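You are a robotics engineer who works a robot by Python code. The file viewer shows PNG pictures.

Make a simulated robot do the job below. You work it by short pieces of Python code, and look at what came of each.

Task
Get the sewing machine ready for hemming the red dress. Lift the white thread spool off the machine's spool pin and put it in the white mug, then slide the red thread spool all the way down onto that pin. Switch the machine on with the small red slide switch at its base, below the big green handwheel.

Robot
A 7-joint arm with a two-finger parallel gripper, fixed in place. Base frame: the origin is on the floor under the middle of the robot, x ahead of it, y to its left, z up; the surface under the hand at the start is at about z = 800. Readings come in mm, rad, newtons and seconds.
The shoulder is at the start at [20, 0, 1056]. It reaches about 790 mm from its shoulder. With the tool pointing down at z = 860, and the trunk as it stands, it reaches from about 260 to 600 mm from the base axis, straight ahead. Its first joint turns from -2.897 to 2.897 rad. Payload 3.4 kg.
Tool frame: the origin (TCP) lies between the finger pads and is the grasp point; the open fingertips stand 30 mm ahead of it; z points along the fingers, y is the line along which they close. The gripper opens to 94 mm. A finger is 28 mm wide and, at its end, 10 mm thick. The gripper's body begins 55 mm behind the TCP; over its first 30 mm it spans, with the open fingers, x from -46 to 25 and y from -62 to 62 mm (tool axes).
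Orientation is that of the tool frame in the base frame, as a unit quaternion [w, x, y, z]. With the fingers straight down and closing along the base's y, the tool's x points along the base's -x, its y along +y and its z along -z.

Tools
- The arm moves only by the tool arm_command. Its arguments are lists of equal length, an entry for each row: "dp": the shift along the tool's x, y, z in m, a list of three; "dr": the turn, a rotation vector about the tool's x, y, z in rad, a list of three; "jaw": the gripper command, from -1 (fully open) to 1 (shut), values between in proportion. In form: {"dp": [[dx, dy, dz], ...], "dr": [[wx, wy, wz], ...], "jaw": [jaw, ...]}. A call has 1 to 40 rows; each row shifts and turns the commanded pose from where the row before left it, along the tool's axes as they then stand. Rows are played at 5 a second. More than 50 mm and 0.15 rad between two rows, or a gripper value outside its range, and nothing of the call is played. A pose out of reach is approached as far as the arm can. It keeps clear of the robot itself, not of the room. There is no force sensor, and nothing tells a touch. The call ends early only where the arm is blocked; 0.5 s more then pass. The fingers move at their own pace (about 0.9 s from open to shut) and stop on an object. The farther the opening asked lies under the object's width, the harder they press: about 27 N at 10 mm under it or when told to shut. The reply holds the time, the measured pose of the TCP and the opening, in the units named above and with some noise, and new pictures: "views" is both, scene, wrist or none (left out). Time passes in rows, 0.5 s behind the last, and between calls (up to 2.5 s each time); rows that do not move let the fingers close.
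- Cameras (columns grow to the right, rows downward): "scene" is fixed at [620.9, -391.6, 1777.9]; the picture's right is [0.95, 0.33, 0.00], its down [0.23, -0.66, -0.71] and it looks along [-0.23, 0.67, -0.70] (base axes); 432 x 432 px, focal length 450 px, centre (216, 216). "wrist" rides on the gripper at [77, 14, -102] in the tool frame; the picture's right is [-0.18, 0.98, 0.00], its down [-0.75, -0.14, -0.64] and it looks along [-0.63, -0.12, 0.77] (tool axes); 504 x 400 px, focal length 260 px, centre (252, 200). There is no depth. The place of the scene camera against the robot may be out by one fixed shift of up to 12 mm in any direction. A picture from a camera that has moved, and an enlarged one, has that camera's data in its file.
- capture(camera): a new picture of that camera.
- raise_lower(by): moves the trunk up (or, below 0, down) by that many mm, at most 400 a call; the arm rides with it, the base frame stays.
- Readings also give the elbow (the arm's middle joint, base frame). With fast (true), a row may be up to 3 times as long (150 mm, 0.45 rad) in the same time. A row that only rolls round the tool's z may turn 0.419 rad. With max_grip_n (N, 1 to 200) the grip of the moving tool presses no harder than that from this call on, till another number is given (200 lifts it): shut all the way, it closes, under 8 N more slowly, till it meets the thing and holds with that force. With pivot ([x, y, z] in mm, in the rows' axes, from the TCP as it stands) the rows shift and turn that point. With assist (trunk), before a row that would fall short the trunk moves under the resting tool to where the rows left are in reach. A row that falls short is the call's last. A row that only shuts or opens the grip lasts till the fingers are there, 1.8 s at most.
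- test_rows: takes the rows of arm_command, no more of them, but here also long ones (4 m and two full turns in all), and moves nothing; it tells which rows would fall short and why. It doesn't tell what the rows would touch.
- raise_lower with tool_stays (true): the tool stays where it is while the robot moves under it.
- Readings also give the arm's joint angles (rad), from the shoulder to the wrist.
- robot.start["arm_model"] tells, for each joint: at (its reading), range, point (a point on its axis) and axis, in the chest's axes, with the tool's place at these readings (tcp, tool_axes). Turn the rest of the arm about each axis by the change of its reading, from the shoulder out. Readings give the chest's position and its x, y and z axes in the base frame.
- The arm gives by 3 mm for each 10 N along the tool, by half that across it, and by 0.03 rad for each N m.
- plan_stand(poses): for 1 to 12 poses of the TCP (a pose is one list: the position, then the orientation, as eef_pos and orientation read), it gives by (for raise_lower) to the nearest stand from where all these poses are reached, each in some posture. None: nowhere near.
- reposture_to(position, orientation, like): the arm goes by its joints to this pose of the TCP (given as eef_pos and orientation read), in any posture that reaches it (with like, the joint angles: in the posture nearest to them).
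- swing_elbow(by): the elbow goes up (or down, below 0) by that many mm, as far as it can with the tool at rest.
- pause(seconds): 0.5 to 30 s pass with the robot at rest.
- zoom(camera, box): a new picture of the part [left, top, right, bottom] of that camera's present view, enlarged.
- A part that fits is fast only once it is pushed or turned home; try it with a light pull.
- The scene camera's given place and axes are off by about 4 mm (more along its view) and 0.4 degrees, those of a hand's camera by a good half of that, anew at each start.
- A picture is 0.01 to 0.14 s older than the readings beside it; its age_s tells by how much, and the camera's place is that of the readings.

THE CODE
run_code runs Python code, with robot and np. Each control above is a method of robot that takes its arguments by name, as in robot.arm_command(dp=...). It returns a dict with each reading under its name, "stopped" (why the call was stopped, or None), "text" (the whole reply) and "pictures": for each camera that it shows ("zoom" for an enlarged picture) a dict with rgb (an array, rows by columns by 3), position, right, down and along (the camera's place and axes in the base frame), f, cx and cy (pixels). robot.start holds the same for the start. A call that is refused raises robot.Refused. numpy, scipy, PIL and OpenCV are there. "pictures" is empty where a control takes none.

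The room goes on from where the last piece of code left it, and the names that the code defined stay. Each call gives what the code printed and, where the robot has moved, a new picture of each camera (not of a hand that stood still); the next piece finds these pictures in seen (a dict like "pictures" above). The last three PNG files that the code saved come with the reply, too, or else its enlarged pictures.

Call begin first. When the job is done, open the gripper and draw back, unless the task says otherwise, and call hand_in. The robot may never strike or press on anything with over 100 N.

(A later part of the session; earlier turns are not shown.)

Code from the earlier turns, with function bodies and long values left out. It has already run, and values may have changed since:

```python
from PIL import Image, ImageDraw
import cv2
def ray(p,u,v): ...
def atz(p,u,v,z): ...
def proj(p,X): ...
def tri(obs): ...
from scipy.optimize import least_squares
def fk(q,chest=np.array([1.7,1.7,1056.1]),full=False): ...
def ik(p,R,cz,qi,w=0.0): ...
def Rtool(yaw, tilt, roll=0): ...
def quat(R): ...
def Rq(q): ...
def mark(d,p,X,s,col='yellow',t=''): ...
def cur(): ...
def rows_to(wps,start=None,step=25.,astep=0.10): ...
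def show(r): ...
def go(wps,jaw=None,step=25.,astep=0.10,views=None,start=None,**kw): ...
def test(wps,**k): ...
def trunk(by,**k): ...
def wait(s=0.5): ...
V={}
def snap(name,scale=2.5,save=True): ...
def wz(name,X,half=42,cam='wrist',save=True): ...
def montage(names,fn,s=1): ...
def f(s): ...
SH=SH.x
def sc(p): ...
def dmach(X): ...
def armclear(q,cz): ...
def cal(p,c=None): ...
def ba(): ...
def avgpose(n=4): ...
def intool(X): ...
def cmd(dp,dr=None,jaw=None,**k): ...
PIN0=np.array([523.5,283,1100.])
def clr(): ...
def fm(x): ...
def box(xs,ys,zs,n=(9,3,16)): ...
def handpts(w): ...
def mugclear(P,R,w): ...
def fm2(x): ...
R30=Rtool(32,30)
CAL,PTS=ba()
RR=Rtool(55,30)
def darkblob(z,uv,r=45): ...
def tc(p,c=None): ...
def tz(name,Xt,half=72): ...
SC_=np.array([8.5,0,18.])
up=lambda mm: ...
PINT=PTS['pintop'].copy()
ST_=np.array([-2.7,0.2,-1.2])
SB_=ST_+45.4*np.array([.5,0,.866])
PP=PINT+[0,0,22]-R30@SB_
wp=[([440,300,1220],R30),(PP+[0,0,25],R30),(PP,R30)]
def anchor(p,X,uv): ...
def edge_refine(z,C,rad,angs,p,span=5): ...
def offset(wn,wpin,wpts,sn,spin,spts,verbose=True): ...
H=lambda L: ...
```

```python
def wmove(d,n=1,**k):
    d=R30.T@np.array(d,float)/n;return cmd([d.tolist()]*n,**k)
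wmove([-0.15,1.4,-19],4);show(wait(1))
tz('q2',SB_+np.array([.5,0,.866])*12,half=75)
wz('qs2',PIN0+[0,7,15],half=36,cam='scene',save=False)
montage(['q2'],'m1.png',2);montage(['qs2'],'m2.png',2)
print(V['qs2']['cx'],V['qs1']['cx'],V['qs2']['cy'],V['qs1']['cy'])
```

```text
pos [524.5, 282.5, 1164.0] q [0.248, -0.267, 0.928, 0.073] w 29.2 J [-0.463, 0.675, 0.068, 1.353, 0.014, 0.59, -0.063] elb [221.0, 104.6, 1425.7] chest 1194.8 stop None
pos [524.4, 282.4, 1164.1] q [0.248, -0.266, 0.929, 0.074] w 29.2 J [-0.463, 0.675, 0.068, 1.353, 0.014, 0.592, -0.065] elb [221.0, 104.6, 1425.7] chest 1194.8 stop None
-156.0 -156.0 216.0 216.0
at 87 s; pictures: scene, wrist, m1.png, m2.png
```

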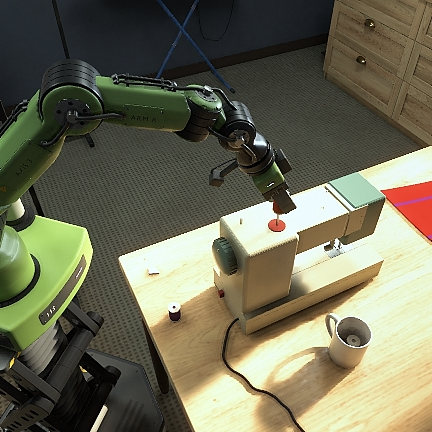

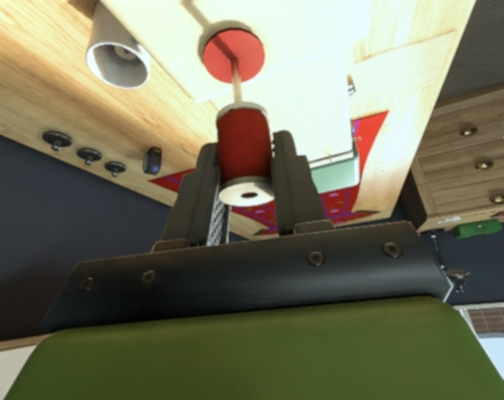

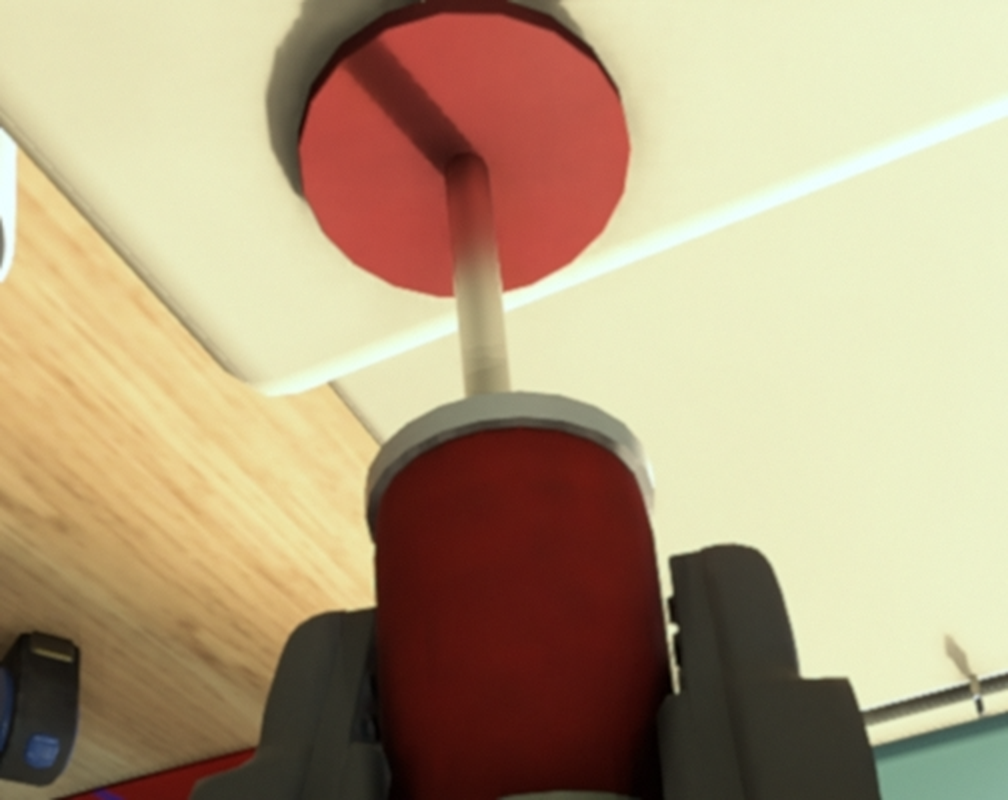

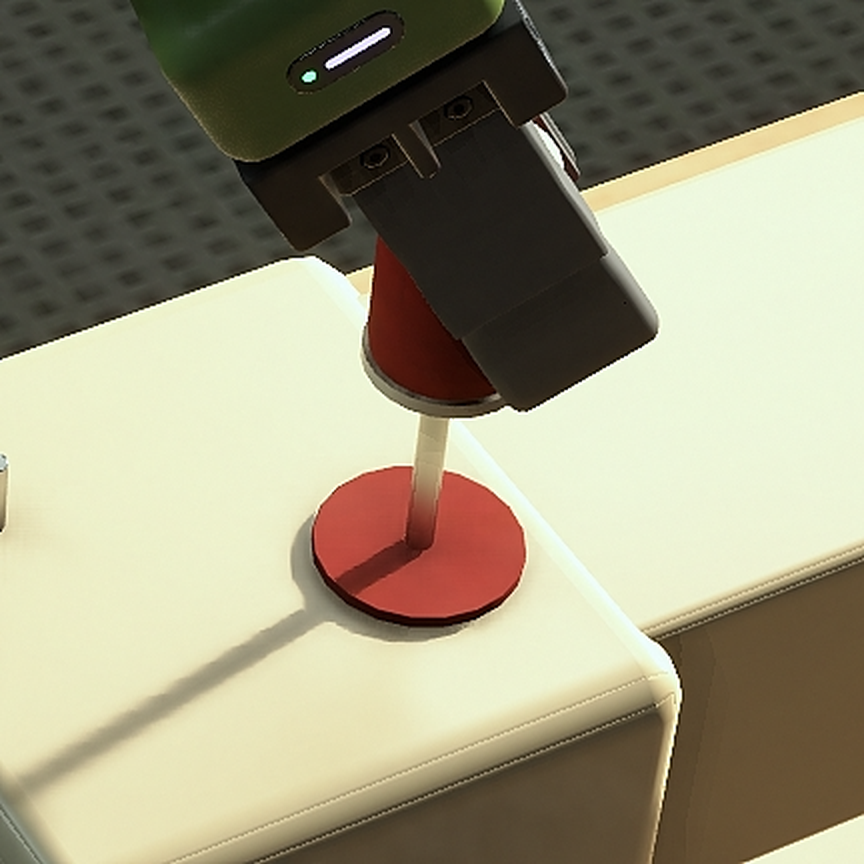

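```python
FOOT=np.array([PINT[0],PINT[1],1078.1])
WB=H([(366,500),(372,470),(395,432),(440,404),(480,394),(520,391),(565,397),(605,415),(635,445),(652,480)])
def offs2(wn,foot,sn,spts):
    pw=anchor(cal(V[wn]),FOOT,(np.array(foot)-[2.5,2])/2)
    return offset(wn,proj(pw,PINT),WB,sn,(219.2,191.7),H(spts))
off=offs2('q2',(466,171),'qs2',[(361,355),(367,376),(385,396),(417,412),(452,418),(485,415),(505,408)])
print('tool-frame offset',R30.T@np.r_[off[:2],0])
```

```text
manual [0.732 1.568 4.612] [-0.3 -0.5  0.   0.2  0.1  0.1 -0.1 -0.3 -0.5  0.3  0.2  0.2  0.1 -0.1
 -0.1  0.1  0.2]
auto [0.769 1.641 4.559] [ 0.  -0.  -0.  -0.  -0.1 -0.   0.1 -0.1  0.8  0.  -0.1 -0.  -0.1 -0.1
 -0.1 -0.9  0.1  0.2  0.1  0.2 -0.   0.1  0.1 -0.  -0.3  0.2 -0.1]
tool-frame offset [-1.318  0.984  0.761]
at 87 s; pictures: none, as the robot has not moved
```

```python
def feltfit(z):
    # centre of the red felt from its far edge
    p=cal(z);rgb=z['rgb'].astype(np.float32);g=cv2.GaussianBlur(rgb[:,:,1],(0,0),.7)
    from scipy.ndimage import map_coordinates
    a0=np.arctan2(*(FOOT-p['position'])[1::-1]);pts=[]
    for a in np.r_[np.linspace(-1.2,-.45,7),np.linspace(.45,1.5,9)]+a0:
        e=np.array([np.cos(a),np.sin(a),0]);rs=np.arange(15,24,.05)
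        uv=np.array([proj(p,FOOT+r*e) for r in rs]);v=map_coordinates(g,[uv[:,1]-.5,uv[:,0]-.5],order=1)
        pts.append(FOOT[:2]+rs[np.argmax(np.gradient(v))]*e[:2])
    pts=np.array(pts);return pts
def feltc(z,rad=None):
    pts=feltfit(z)
    s=least_squares(lambda x:np.linalg.norm(pts-x[:2],axis=1)-(rad or x[2]),[FOOT[0],FOOT[1],19],loss='soft_l1',f_scale=.2)
    return np.r_[s.x[:2],FOOT[2]],s.x[2]
c,rad=feltc(V['q2']);print(c,rad,proj(cal(V['q2']),c)*2)
wmove([-0.6,-1.2,-2],2);show(wait(1))
tz('q3',SB_+np.array([.5,0,.866])*12,half=75)
wz('qs3',PIN0+[0,7,15],half=36,cam='scene',save=False)
c,_=feltc(V['q3'],rad);print(proj(cal(V['q3']),c)*2)
montage(['q3'],'m1.png',2);montage(['qs3'],'m2.png',2)
```

```text
[ 524.664  284.779 1078.1  ] 18.370900026805327 [466.288 171.438]
pos [523.0, 284.0, 1160.4] q [0.248, -0.266, 0.929, 0.074] w 29.2 J [-0.461, 0.675, 0.068, 1.363, 0.014, 0.579, -0.065] elb [221.0, 104.6, 1425.7] chest 1194.8 stop None
pos [523.1, 284.0, 1160.6] q [0.248, -0.266, 0.929, 0.074] w 29.2 J [-0.461, 0.675, 0.068, 1.363, 0.014, 0.581, -0.065] elb [221.0, 104.6, 1425.7] chest 1194.8 stop None
[473.001 196.674]
at 88 s; pictures: scene, wrist, m1.png, m2.png
```

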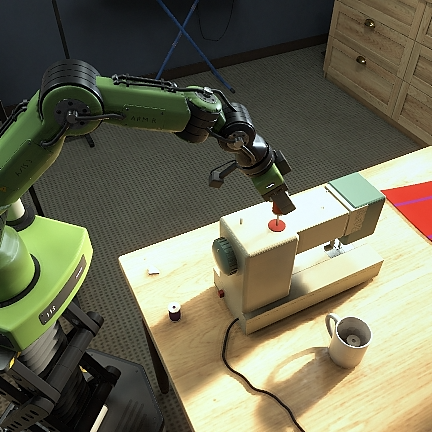

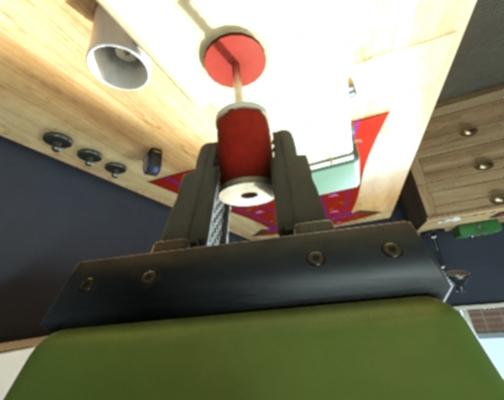

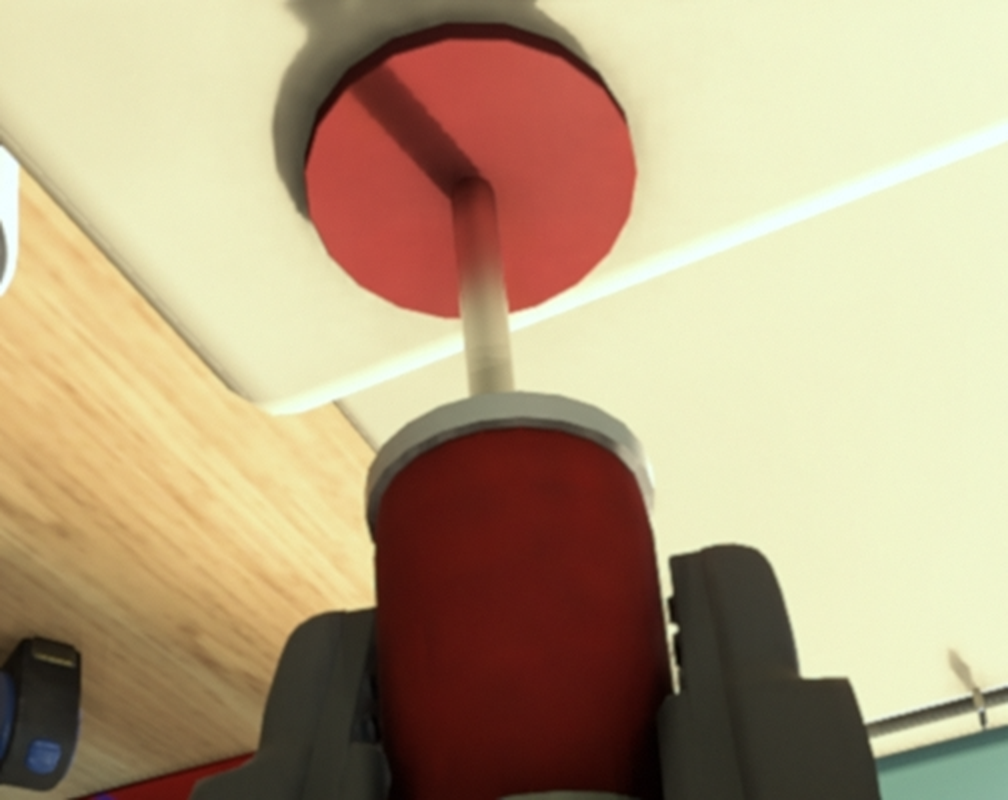

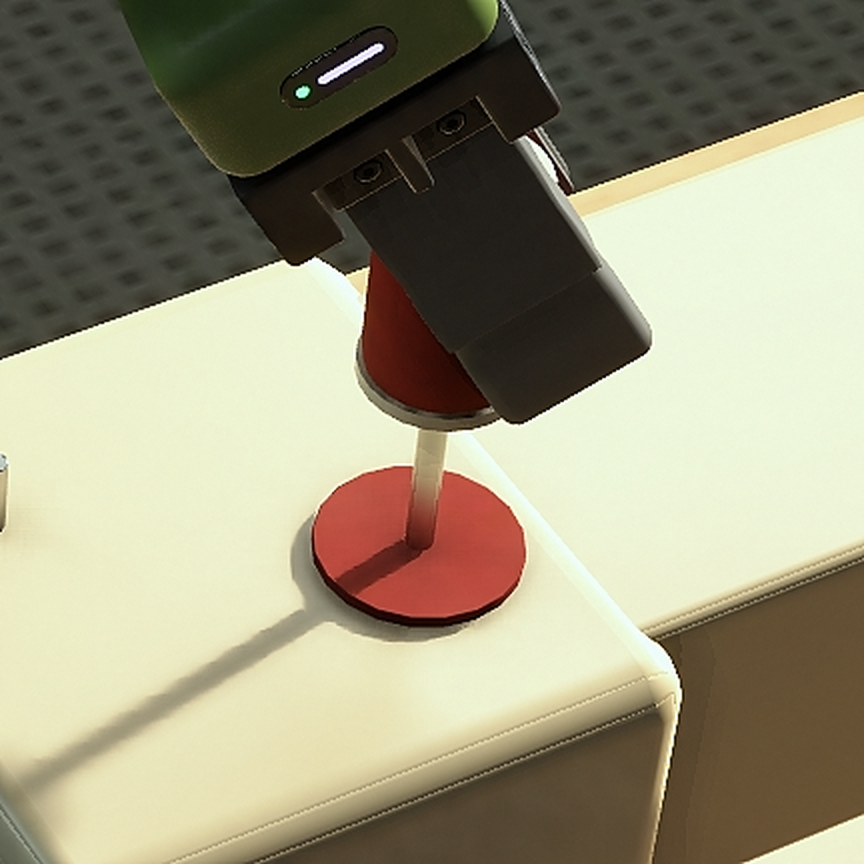

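```python
off=offs2('q3',(473,196.5),'qs3',[(355,368),(361,389),(379,409),(411,425),(446,431),(479,428),(499,421)])
if np.hypot(*off[:2])<1.2:
    wmove([-off[0]*.5,-off[1]*.5,-9],4);show(wait(0.7))
    tz('q4',SB_+np.array([.5,0,.866])*12,half=75)
    wz('qs4',PIN0+[0,7,15],half=36,cam='scene',save=False)
    montage(['q4'],'m1.png',2);montage(['qs4'],'m2.png',2)
```

```text
manual [0.001 0.787 1.871] [-0.2 -0.4  0.1  0.4  0.2  0.1 -0.  -0.3 -0.6  0.2  0.1  0.1 -0.1 -0.2
 -0.2  0.   0.2]
auto [-0.032  0.823  1.87 ] [-0.2 -0.1  0.  -0.  -0.   0.   0.1 -0.   0.6  0.1 -0.   0.1 -0.   0.1
 -0.  -1.1  0.  -0.2  0.1  0.  -0.  -0.3  0.1 -0.  -0.1 -0.1 -0. ]
pos [523.0, 282.9, 1152.6] q [0.248, -0.266, 0.929, 0.074] w 29.2 J [-0.459, 0.682, 0.068, 1.384, 0.012, 0.552, -0.066] elb [225.7, 103.0, 1425.2] chest 1194.8 stop None
pos [523.0, 282.9, 1152.6] q [0.248, -0.266, 0.929, 0.074] w 29.2 J [-0.459, 0.682, 0.068, 1.384, 0.012, 0.553, -0.066] elb [225.7, 103.0, 1425.2] chest 1194.8 stop None
at 90 s; pictures: scene, wrist, m1.png, m2.png
```

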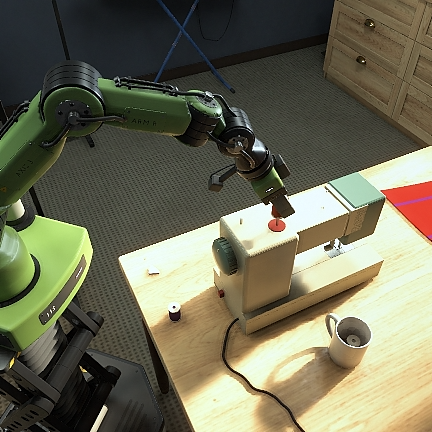

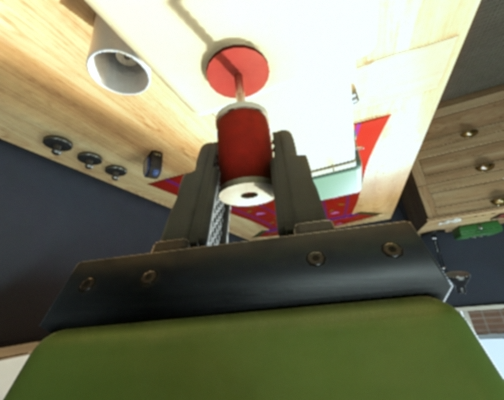

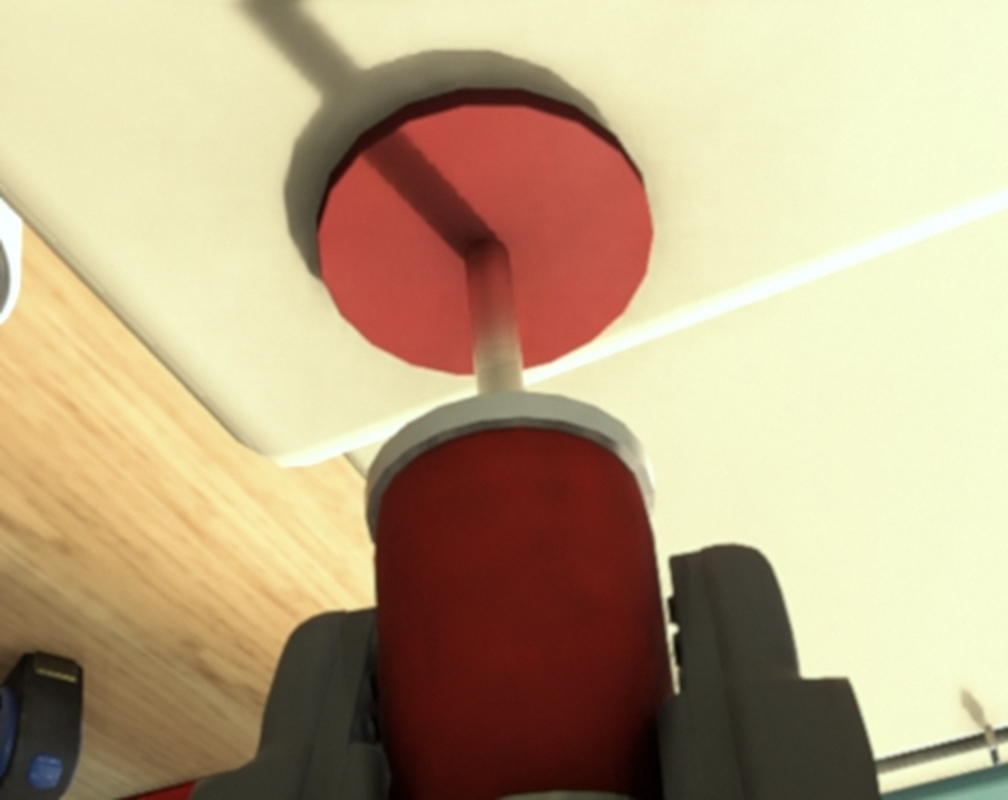

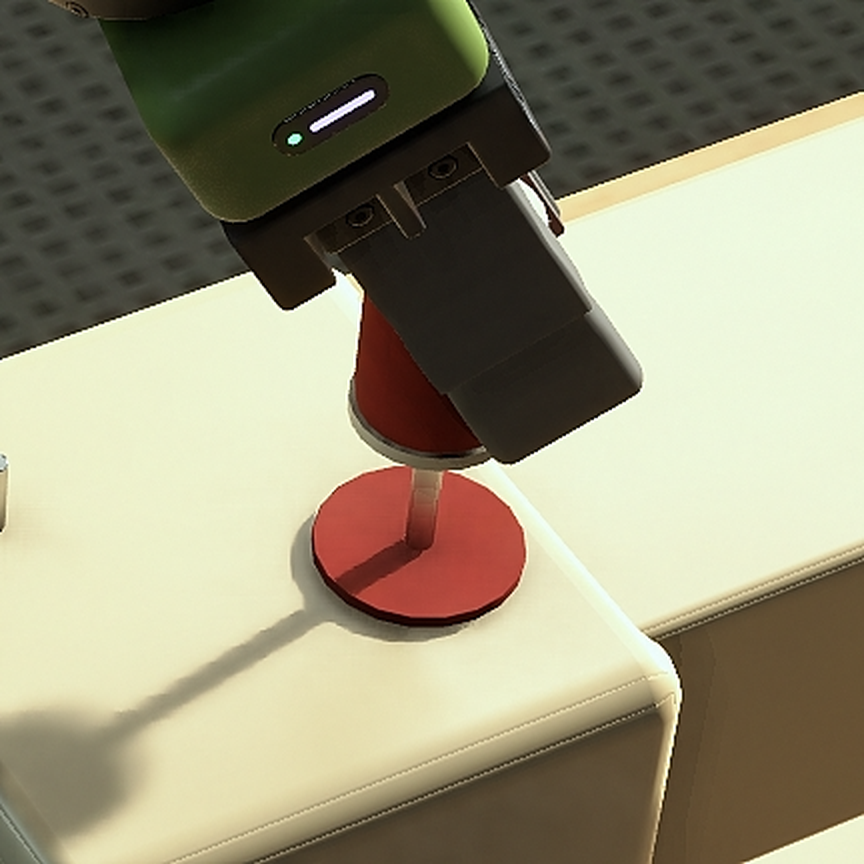

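```python
wmove([0,0,-29.5],10);show(wait(0.7))
tz('q5',SB_+np.array([.5,0,.866])*12,half=75)
wz('qs5',PIN0+[0,7,15],half=36,cam='scene',save=False)
montage(['q5'],'m1.png',2);montage(['qs5'],'m2.png',2)
```

```text
pos [522.8, 282.6, 1121.5] q [0.248, -0.266, 0.929, 0.074] w 29.2 J [-0.459, 0.724, 0.068, 1.429, 0.012, 0.464, -0.068] elb [235.1, 108.5, 1412.2] chest 1194.8 stop None
pos [522.8, 282.6, 1121.7] q [0.248, -0.266, 0.929, 0.074] w 29.2 J [-0.459, 0.724, 0.068, 1.429, 0.012, 0.464, -0.066] elb [235.1, 108.5, 1412.2] chest 1194.8 stop None
at 93 s; pictures: scene, wrist, m1.png, m2.png
```

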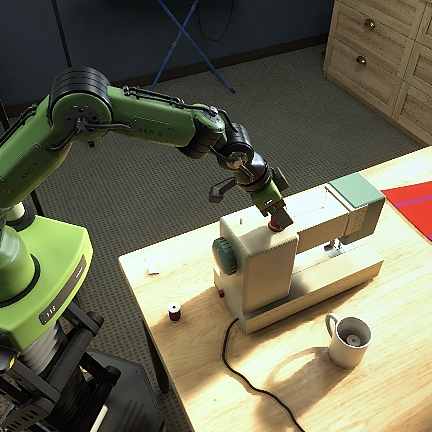

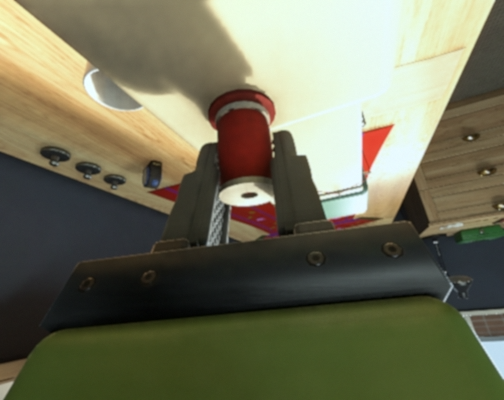

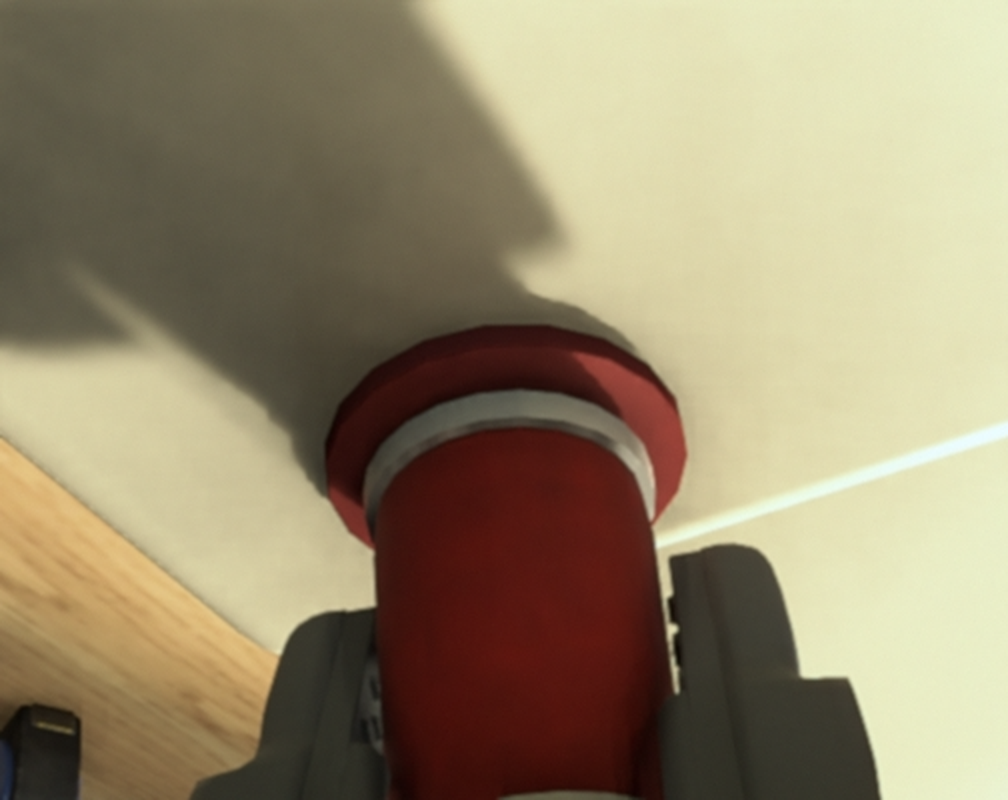

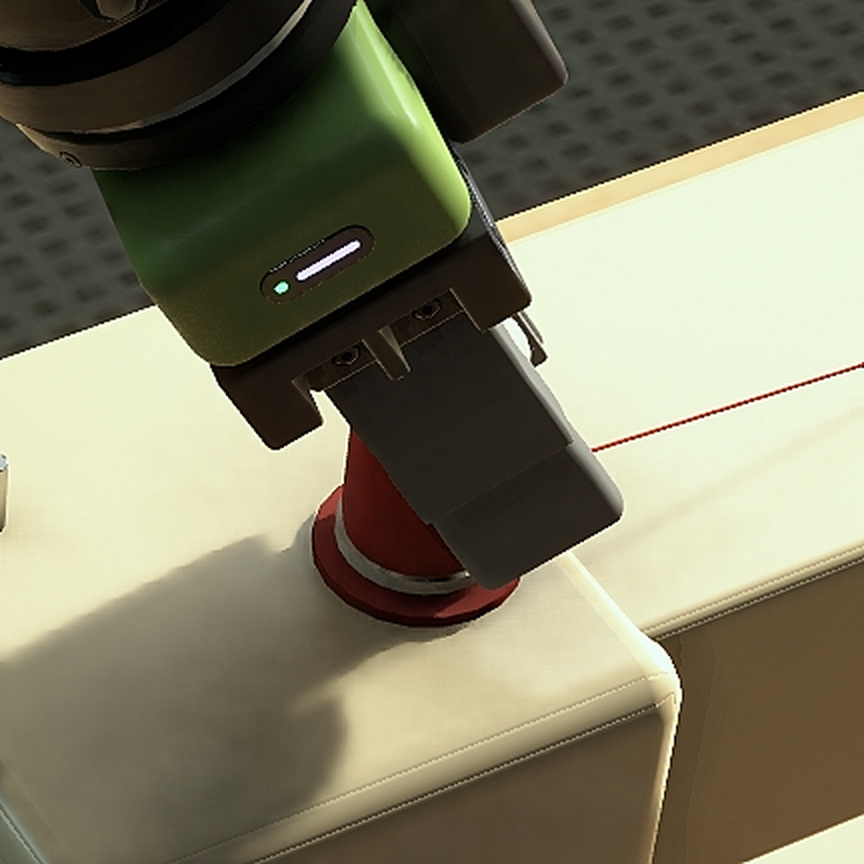

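```python
wmove([0,0,-2.3],2);show(wait(0.5))
cmd([[0,0,0]]*3,jaw=-0.2);show(wait(0.5))
wmove([-15,-10,65],6);show(wait(0.7))
wz('q6',PIN0,half=60,save=False)
wz('qs6',PIN0+[0,7,15],half=36,cam='scene',save=False)
montage(['q6'],'m1.png',2);montage(['qs6'],'m2.png',2)
```

```text
pos [522.8, 281.9, 1119.6] q [0.249, -0.266, 0.928, 0.073] w 29.2 J [-0.461, 0.724, 0.066, 1.438, 0.014, 0.456, -0.068] elb [233.3, 105.0, 1414.5] chest 1194.8 stop None
pos [522.9, 281.9, 1119.6] q [0.248, -0.267, 0.928, 0.073] w 29.2 J [-0.459, 0.726, 0.068, 1.435, 0.012, 0.459, -0.068] elb [236.2, 109.4, 1414.3] chest 1194.8 stop None
pos [522.7, 282.6, 1119.2] q [0.247, -0.267, 0.929, 0.073] w 56.0 J [-0.459, 0.728, 0.068, 1.433, 0.012, 0.461, -0.068] elb [232.2, 108.0, 1412.0] chest 1194.8 stop None
pos [522.7, 282.6, 1119.3] q [0.247, -0.267, 0.929, 0.073] w 56.0 J [-0.459, 0.728, 0.068, 1.433, 0.012, 0.461, -0.068] elb [232.2, 108.0, 1412.0] chest 1194.8 stop None
pos [508.9, 271.8, 1183.8] q [0.247, -0.267, 0.929, 0.073] w 56.0 J [-0.45, 0.59, 0.073, 1.428, 0.009, 0.604, -0.065] elb [205.4, 89.0, 1445.6] chest 1194.8 stop None
pos [509.3, 272.0, 1183.3] q [0.247, -0.267, 0.929, 0.073] w 56.0 J [-0.45, 0.59, 0.073, 1.428, 0.009, 0.604, -0.065] elb [204.3, 94.9, 1442.7] chest 1194.8 stop None
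at 99 s; pictures: scene, wrist, m1.png, m2.png
```

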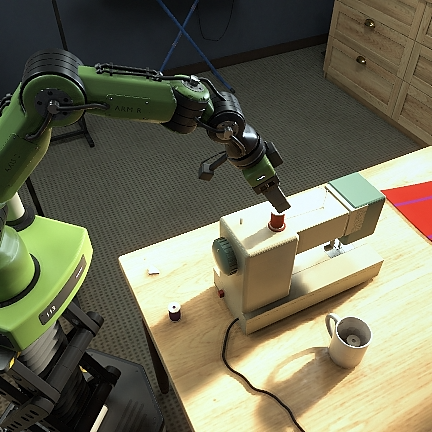

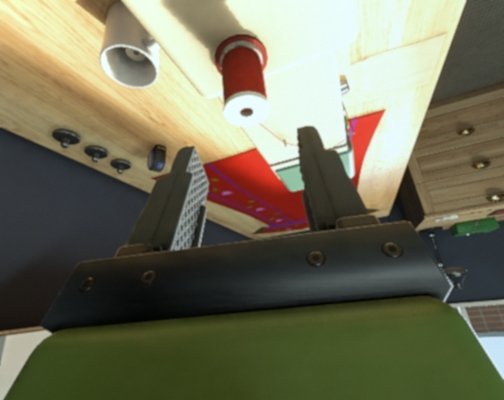

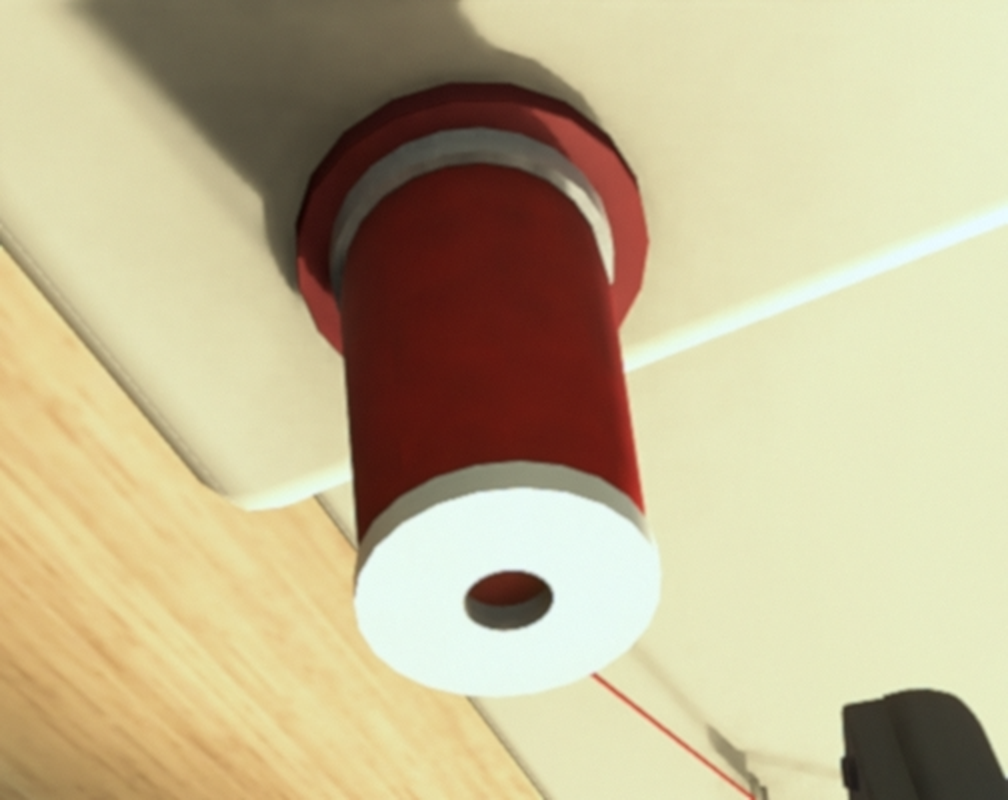

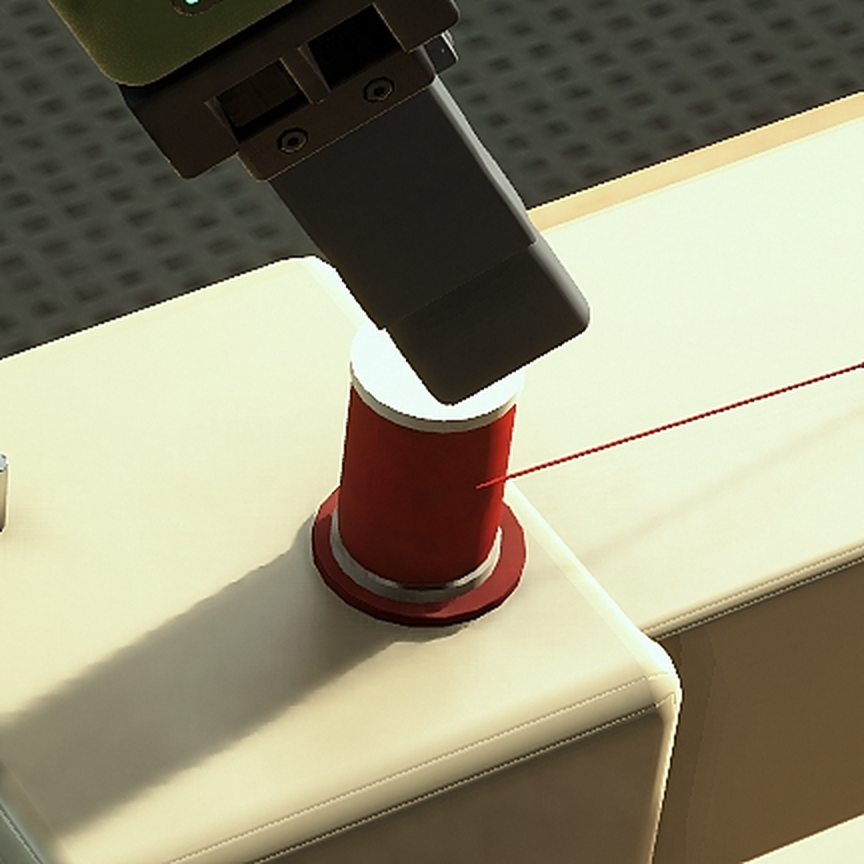

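```python
print('red top on pin',atz(cal(V['q6']),254.2,300,1123.5))
SW=np.array([413,235,850.])
RV=Rtool(45,15)
wp=[([480,255,1215],R30),([330,175,1200],RV)]
test(wp);go(wp,step=22,jaw=-1,max_grip_n=200)
trunk(-100)
wp=[([335,180,960],RV)]
test(wp);go(wp,step=18);clr();wait(1)
snap('s0',save=False)
wz('s1',SW,half=45,save=False)
montage(['s0'],'m1.png',2);montage(['s1'],'m2.png',2)
```

```text
red top on pin [ 525.086  284.32  1123.5  ]
9 every row is in reach
pos [325.5, 174.3, 1201.9] q [0.123, -0.378, 0.916, 0.051] w 94.1 J [-0.38, 0.098, 0.07, 2.056, -0.108, 0.73, -0.25] elb [81.2, 27.7, 1517.5] chest 1195.6 stop None
pos [327.3, 175.8, 1102.5] q [0.122, -0.378, 0.916, 0.051] w 94.1 J [-0.414, 0.099, 0.033, 2.049, -0.113, 0.737, -0.248] elb [80.9, 26.5, 1414.5] chest 1095.0 stop None
6 every row is in reach
pos [332.9, 179.9, 958.9] q [0.12, -0.378, 0.917, 0.05] w 94.1 J [-0.424, 0.431, 0.04, 2.264, -0.068, 0.195, -0.302] elb [171.1, 71.7, 1373.4] chest 1095.2 stop None
arm clearance [244, 184, 126]
at 106 s; pictures: scene, wrist, m1.png, m2.png
```

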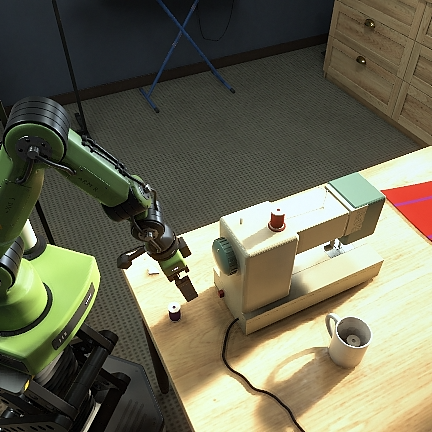

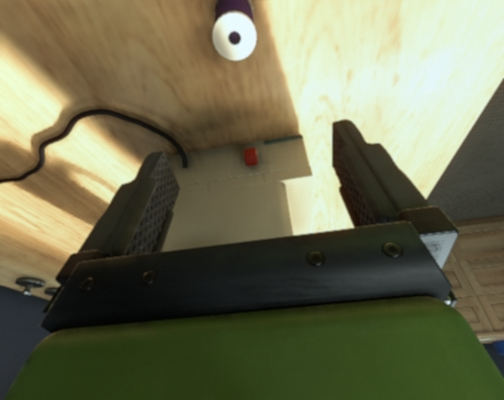

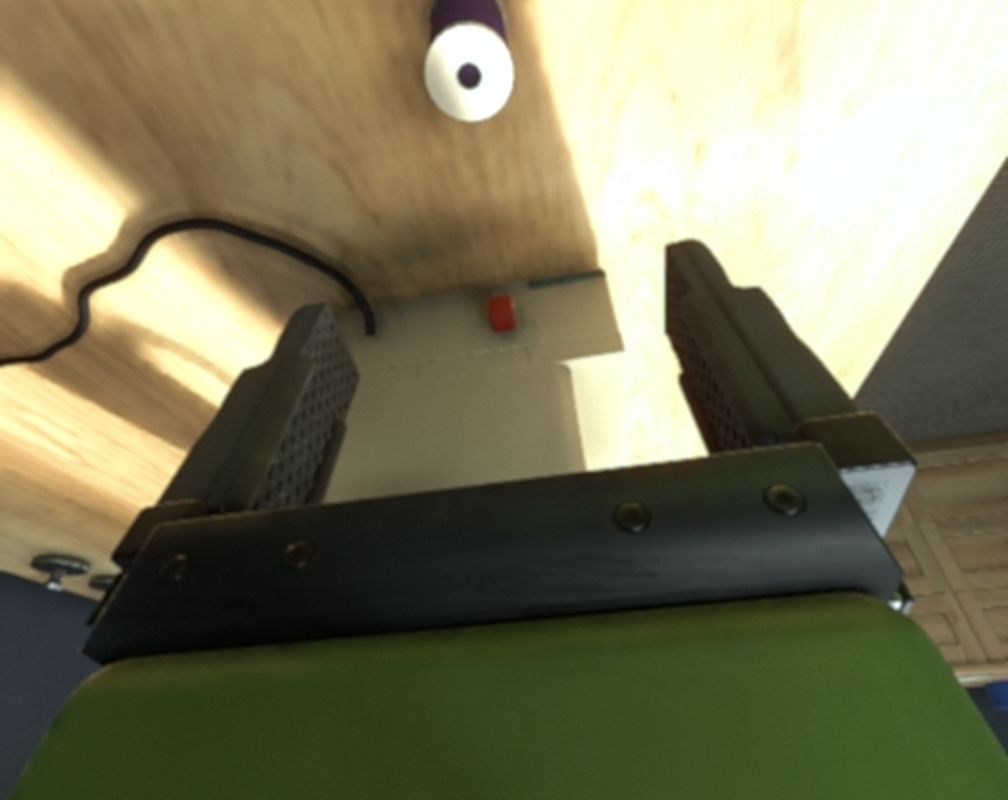

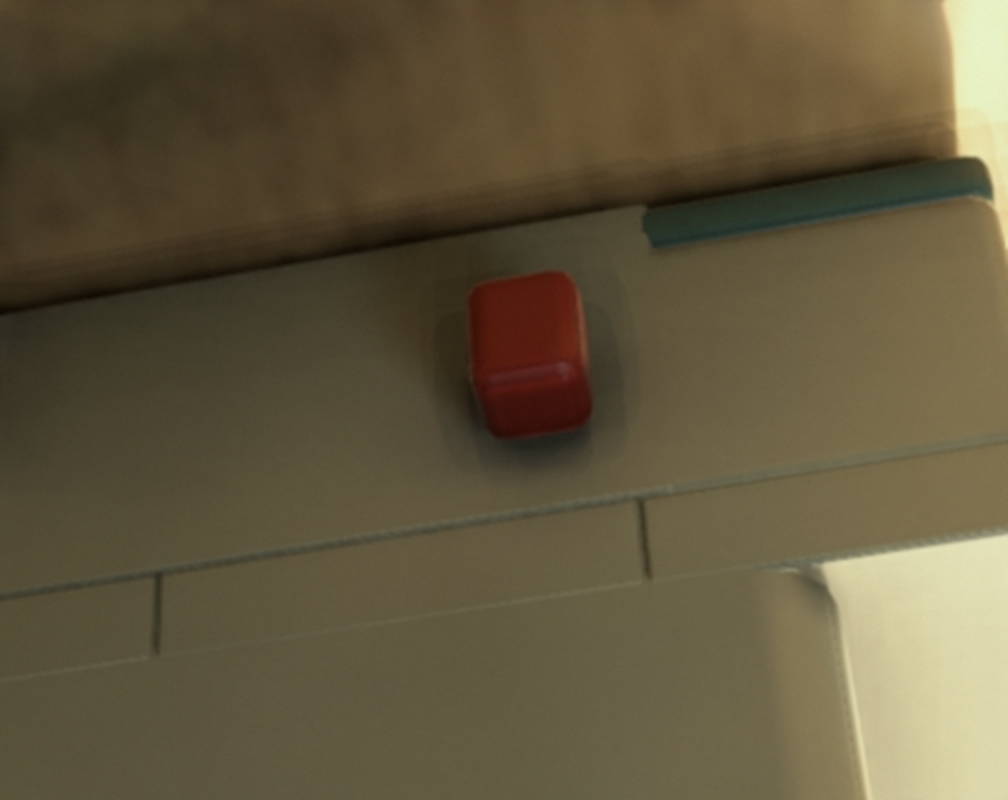

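```python
PU=atz(cal(V['s0']),234.5,37.5,845);print('purple',PU)
wp=[([365,160,925],Rtool(60,35))]
test(wp);go(wp,step=12);wait(1)
wz('s2',SW,half=60,save=False)
wp=[([350,215,905],Rtool(30,40))]
test(wp);go(wp,step=12);wait(1)
wz('s3',SW,half=70,save=False)
wz('ss',SW-SH,half=36,cam='scene',save=False)
montage(['s2'],'m1.png',2);montage(['s3'],'m2.png',2);montage(['ss'],'m3.png',2)
```

```text
purple [319.28  164.225 845.   ]
5 every row is in reach
pos [366.2, 158.5, 925.0] q [0.26, -0.478, 0.826, 0.15] w 94.1 J [-0.058, 0.637, 0.021, 2.356, -0.492, -0.201, -0.99] elb [237.1, 12.3, 1335.9] chest 1095.2 stop None
6 every row is in reach
pos [349.5, 216.6, 904.5] q [0.331, -0.245, 0.907, 0.088] w 94.1 J [-0.677, 0.7, -0.079, 2.468, 0.026, -0.723, 0.119] elb [203.3, 143.6, 1318.8] chest 1096.0 stop None
at 111 s; pictures: scene, wrist, m1.png, m2.png, m3.png
```

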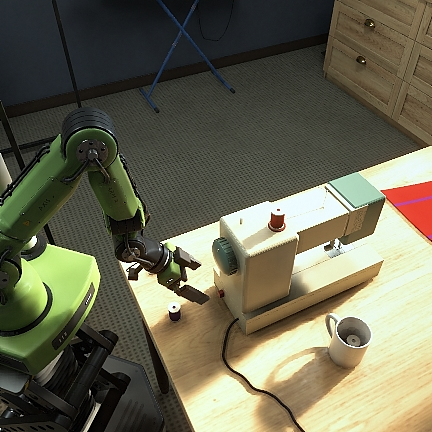

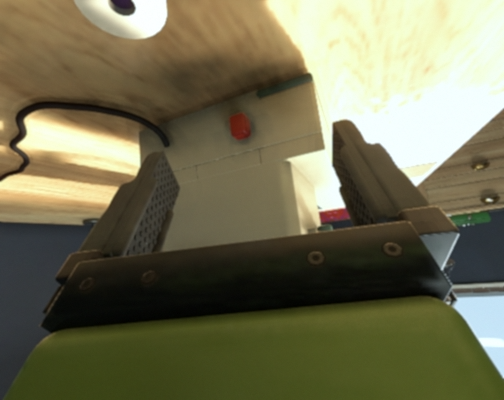

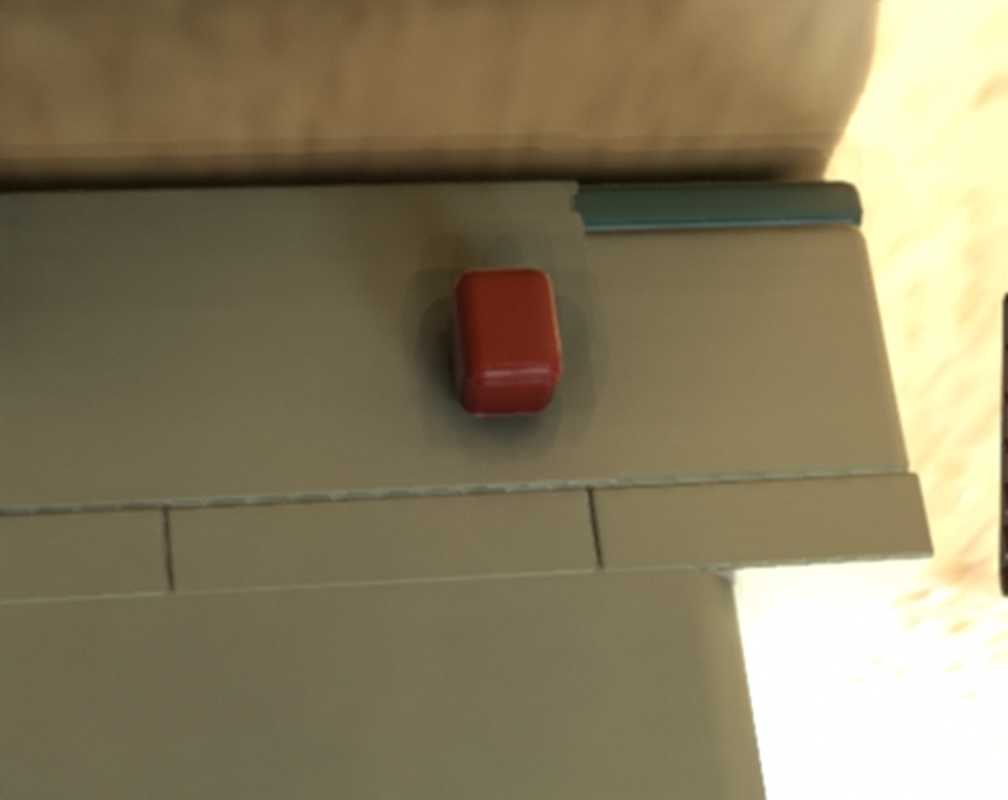

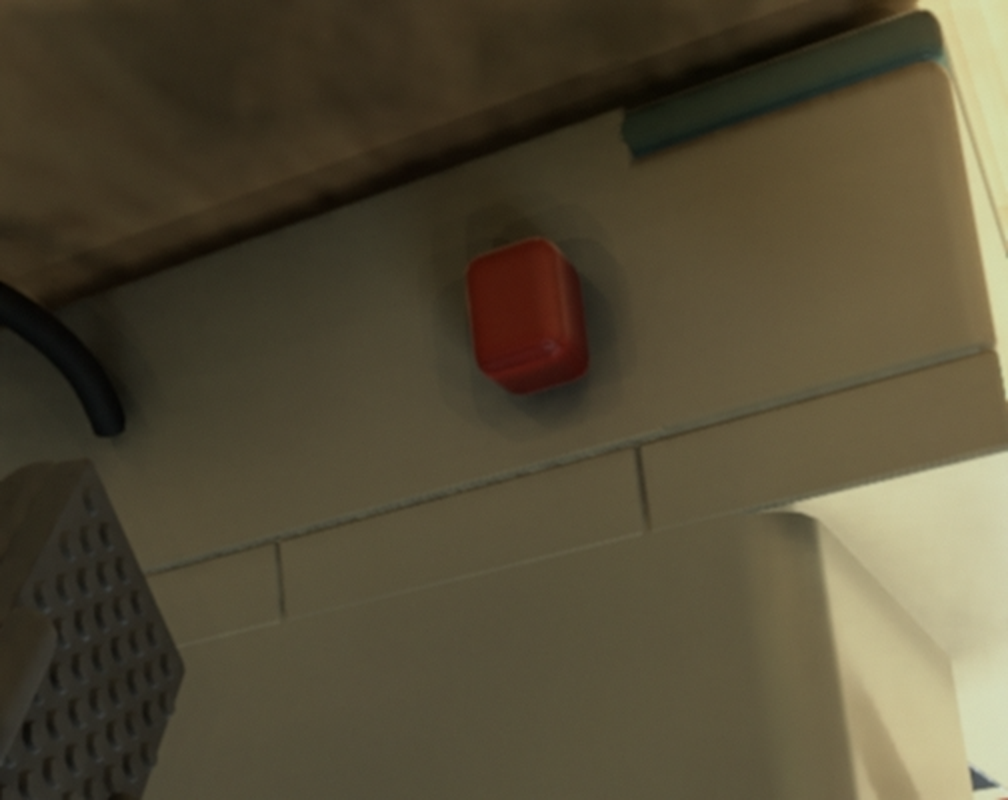

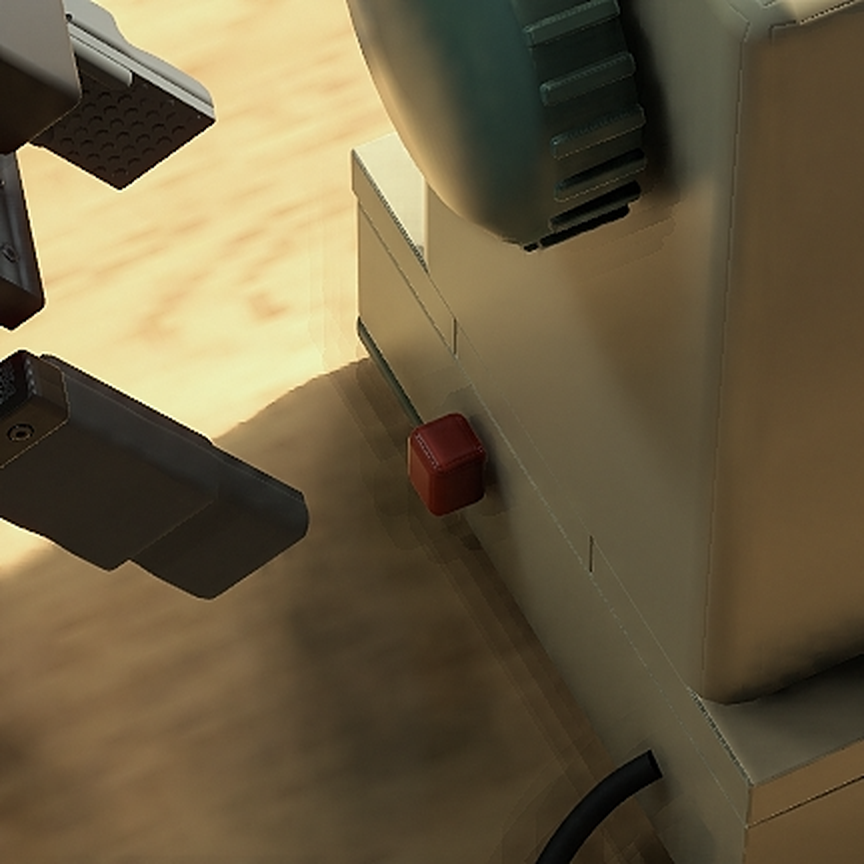

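```python
F={'l1b':[(640,500),(590,488),(638,448)],'l1t':[(649,578),(601,568),(648,530)],'l2b':[(158,575),(166,508),(277,542)],'l2t':[(156,653),(172,591),(284,618)],
'knob':[(526,322),(507,318),(513,303)],'strip':[(648,228),(577,208),(625,135)]}
G={}
for k,L in F.items():
    G[k],e=tri([(cal(V[n]),u/2,v/2) for n,(u,v) in zip(('s1','s2','s3'),L)]);print(k,G[k],e)
vv=(G['l1b']+G['l1t']-G['l2b']-G['l2t']);vv[2]=0;vv/=np.linalg.norm(vv);uu=np.array([vv[1],-vv[0],0]);print('yaw',np.degrees(np.arctan2(uu[1],uu[0])))
O=(G['l1b']+G['l2b'])/2;O[2]=0
M=lambda X:np.array([(X-O)@uu,(X-O)@vv,X[2]])
for k in G: print(k,M(G[k]))
def onu(p,u,v,U):
    o,d=ray(p,u,v);return o+d*(U-(o-O)@uu)/(d@uu)
Uk=M(G['knob'])[0]
for uv in ((456,290),(553,280),(505,268),(512,372),(462,370),(562,365)): print(uv,M(onu(cal(V['s2']),uv[0]/2,uv[1]/2,Uk)))
print('base bottom',M(onu(cal(V['s2']),200,93,0)),'front',M(onu(cal(V['s2']),453,236,0)),'cord',M(onu(cal(V['s3']),55,215,0)))
print('purple',M(PU),'pin',M(PINT))
r=robot.zoom(camera='scene',box=[300,170,396,266]);V['head0']=r['pictures']['zoom'];montage(['head0'],'m1.png',2)
a=V['s2']['rgb'].astype(float).mean(2);a=a-cv2.GaussianBlur(a,(0,0),12);Image.fromarray(np.clip(128+a*12,0,255).astype(np.uint8)).resize((1008,800)).save('m2.png')
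```

```text
l1b [411.069 255.777 856.67 ] [0.16, 0.12, 0.22]
l1t [410.972 255.721 868.808] [0.24, 0.24, 0.04]
l2b [453.082 213.572 856.461] [0.17, 0.03, 0.14]
l2t [452.971 213.699 868.62 ] [0.19, 0.19, 0.1]
knob [410.312 239.52  836.444] [0.46, 0.35, 0.35]
strip [408.456 259.168 810.147] [0.35, 0.34, 0.16]
yaw 44.92708413683094
l1b [  0.03   29.776 856.67 ]
l1t [ -0.078  29.805 868.808]
l2b [ -0.03  -29.776 856.461]
l2t [ -0.018 -29.607 868.62 ]
knob [-11.987  18.8   836.444]
strip [  0.575  34.022 810.147]
(456, 290) [-11.987  11.878 831.699]
(553, 280) [-11.987  25.611 830.639]
(505, 268) [-11.987  19.093 828.497]
(512, 372) [-11.987  18.193 844.655]
(462, 370) [-11.987  11.374 844.046]
(562, 365) [-11.987  25.228 843.894]
base bottom [ -0.      7.495 806.305] front [  0.     76.63  856.593] cord [  0.    -59.695 830.225]
purple [-129.612   29.778  845.   ] pin [ 101.363  -30.867 1116.907]
at 111 s; pictures: m1.png, m2.png
```

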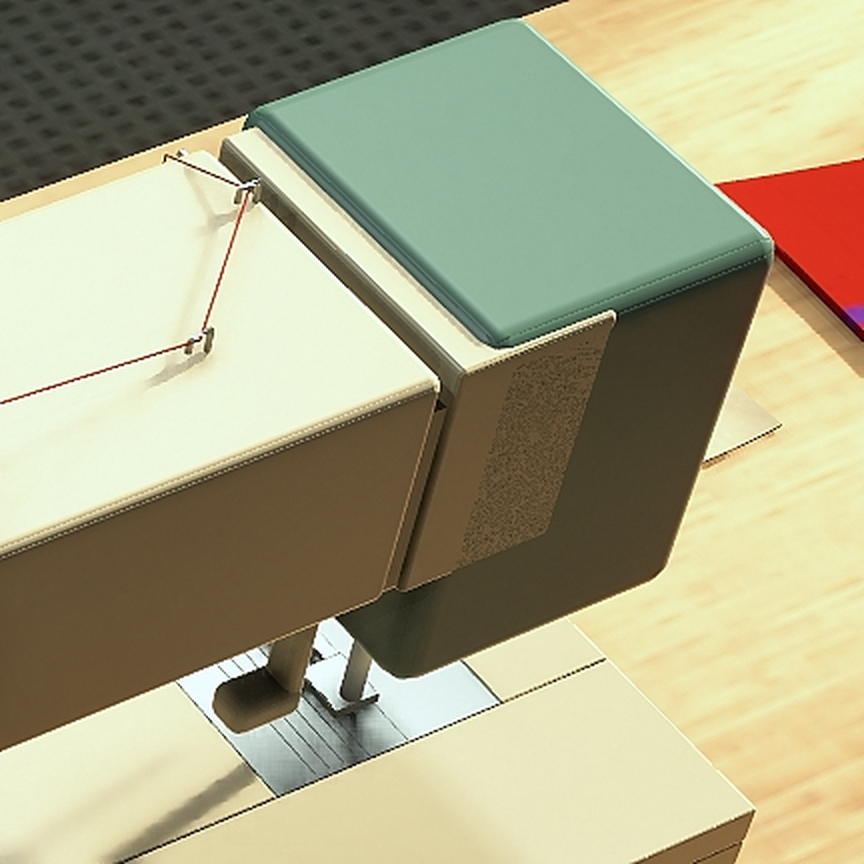

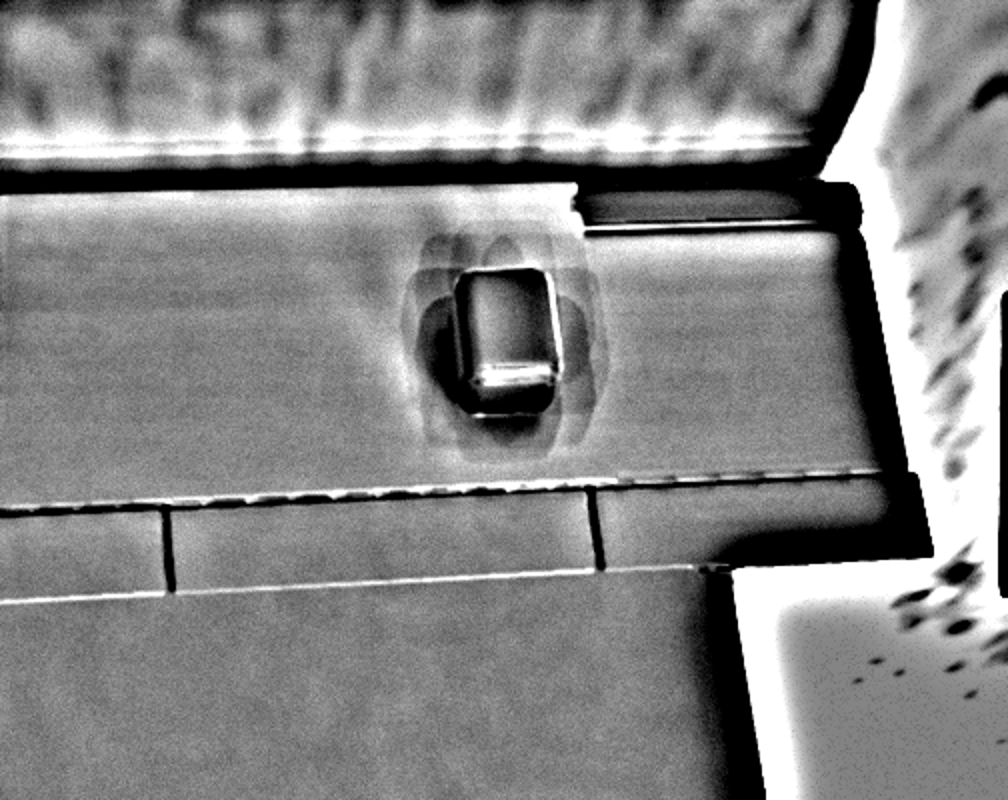

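```python
RS_=Rtool(45,35)
def Wd(u,v,z): return O+uu*u+vv*v+np.array([0,0,z])
LEAD=np.array([-14,0,30.])
def tcp_for(u,v,z): return Wd(u,v,z)-RS_@LEAD
wp=[(tcp_for(-35,8.5,875),RS_),(tcp_for(-16,8.5,838),RS_)]
test(wp+[(tcp_for(-3.5,8.5,838),RS_)])
go(wp,step=10,jaw=1-2*52/94);clr();show(wait(1))
P,R=cur();print('lead',M(P+R@LEAD),'cam',M(P+R@np.array([77,14,-102])))
tz('t1',np.array([-8,0,32.]),half=70)
wz('ts1',Wd(-70,20,900)-SH,half=55,cam='scene',save=False)
montage(['t1'],'m1.png',2);montage(['ts1'],'m2.png',2)
```

```text
6 every row is in reach
pos [394.0, 209.7, 854.8] q [0.276, -0.363, 0.883, 0.115] w 51.6 J [-0.339, 0.871, 0.01, 2.218, -0.272, -0.494, -0.499] elb [272.8, 86.3, 1278.1] chest 1095.0 stop None
arm clearance [176, 164, 78]
pos [393.9, 209.7, 855.1] q [0.276, -0.363, 0.883, 0.115] w 51.6 J [-0.339, 0.871, 0.01, 2.218, -0.272, -0.496, -0.499] elb [272.8, 86.3, 1278.1] chest 1095.0 stop None
lead [-16.054   9.231 838.445] cam [-166.047   23.558  894.994]
at 115 s; pictures: scene, wrist, m1.png, m2.png
```

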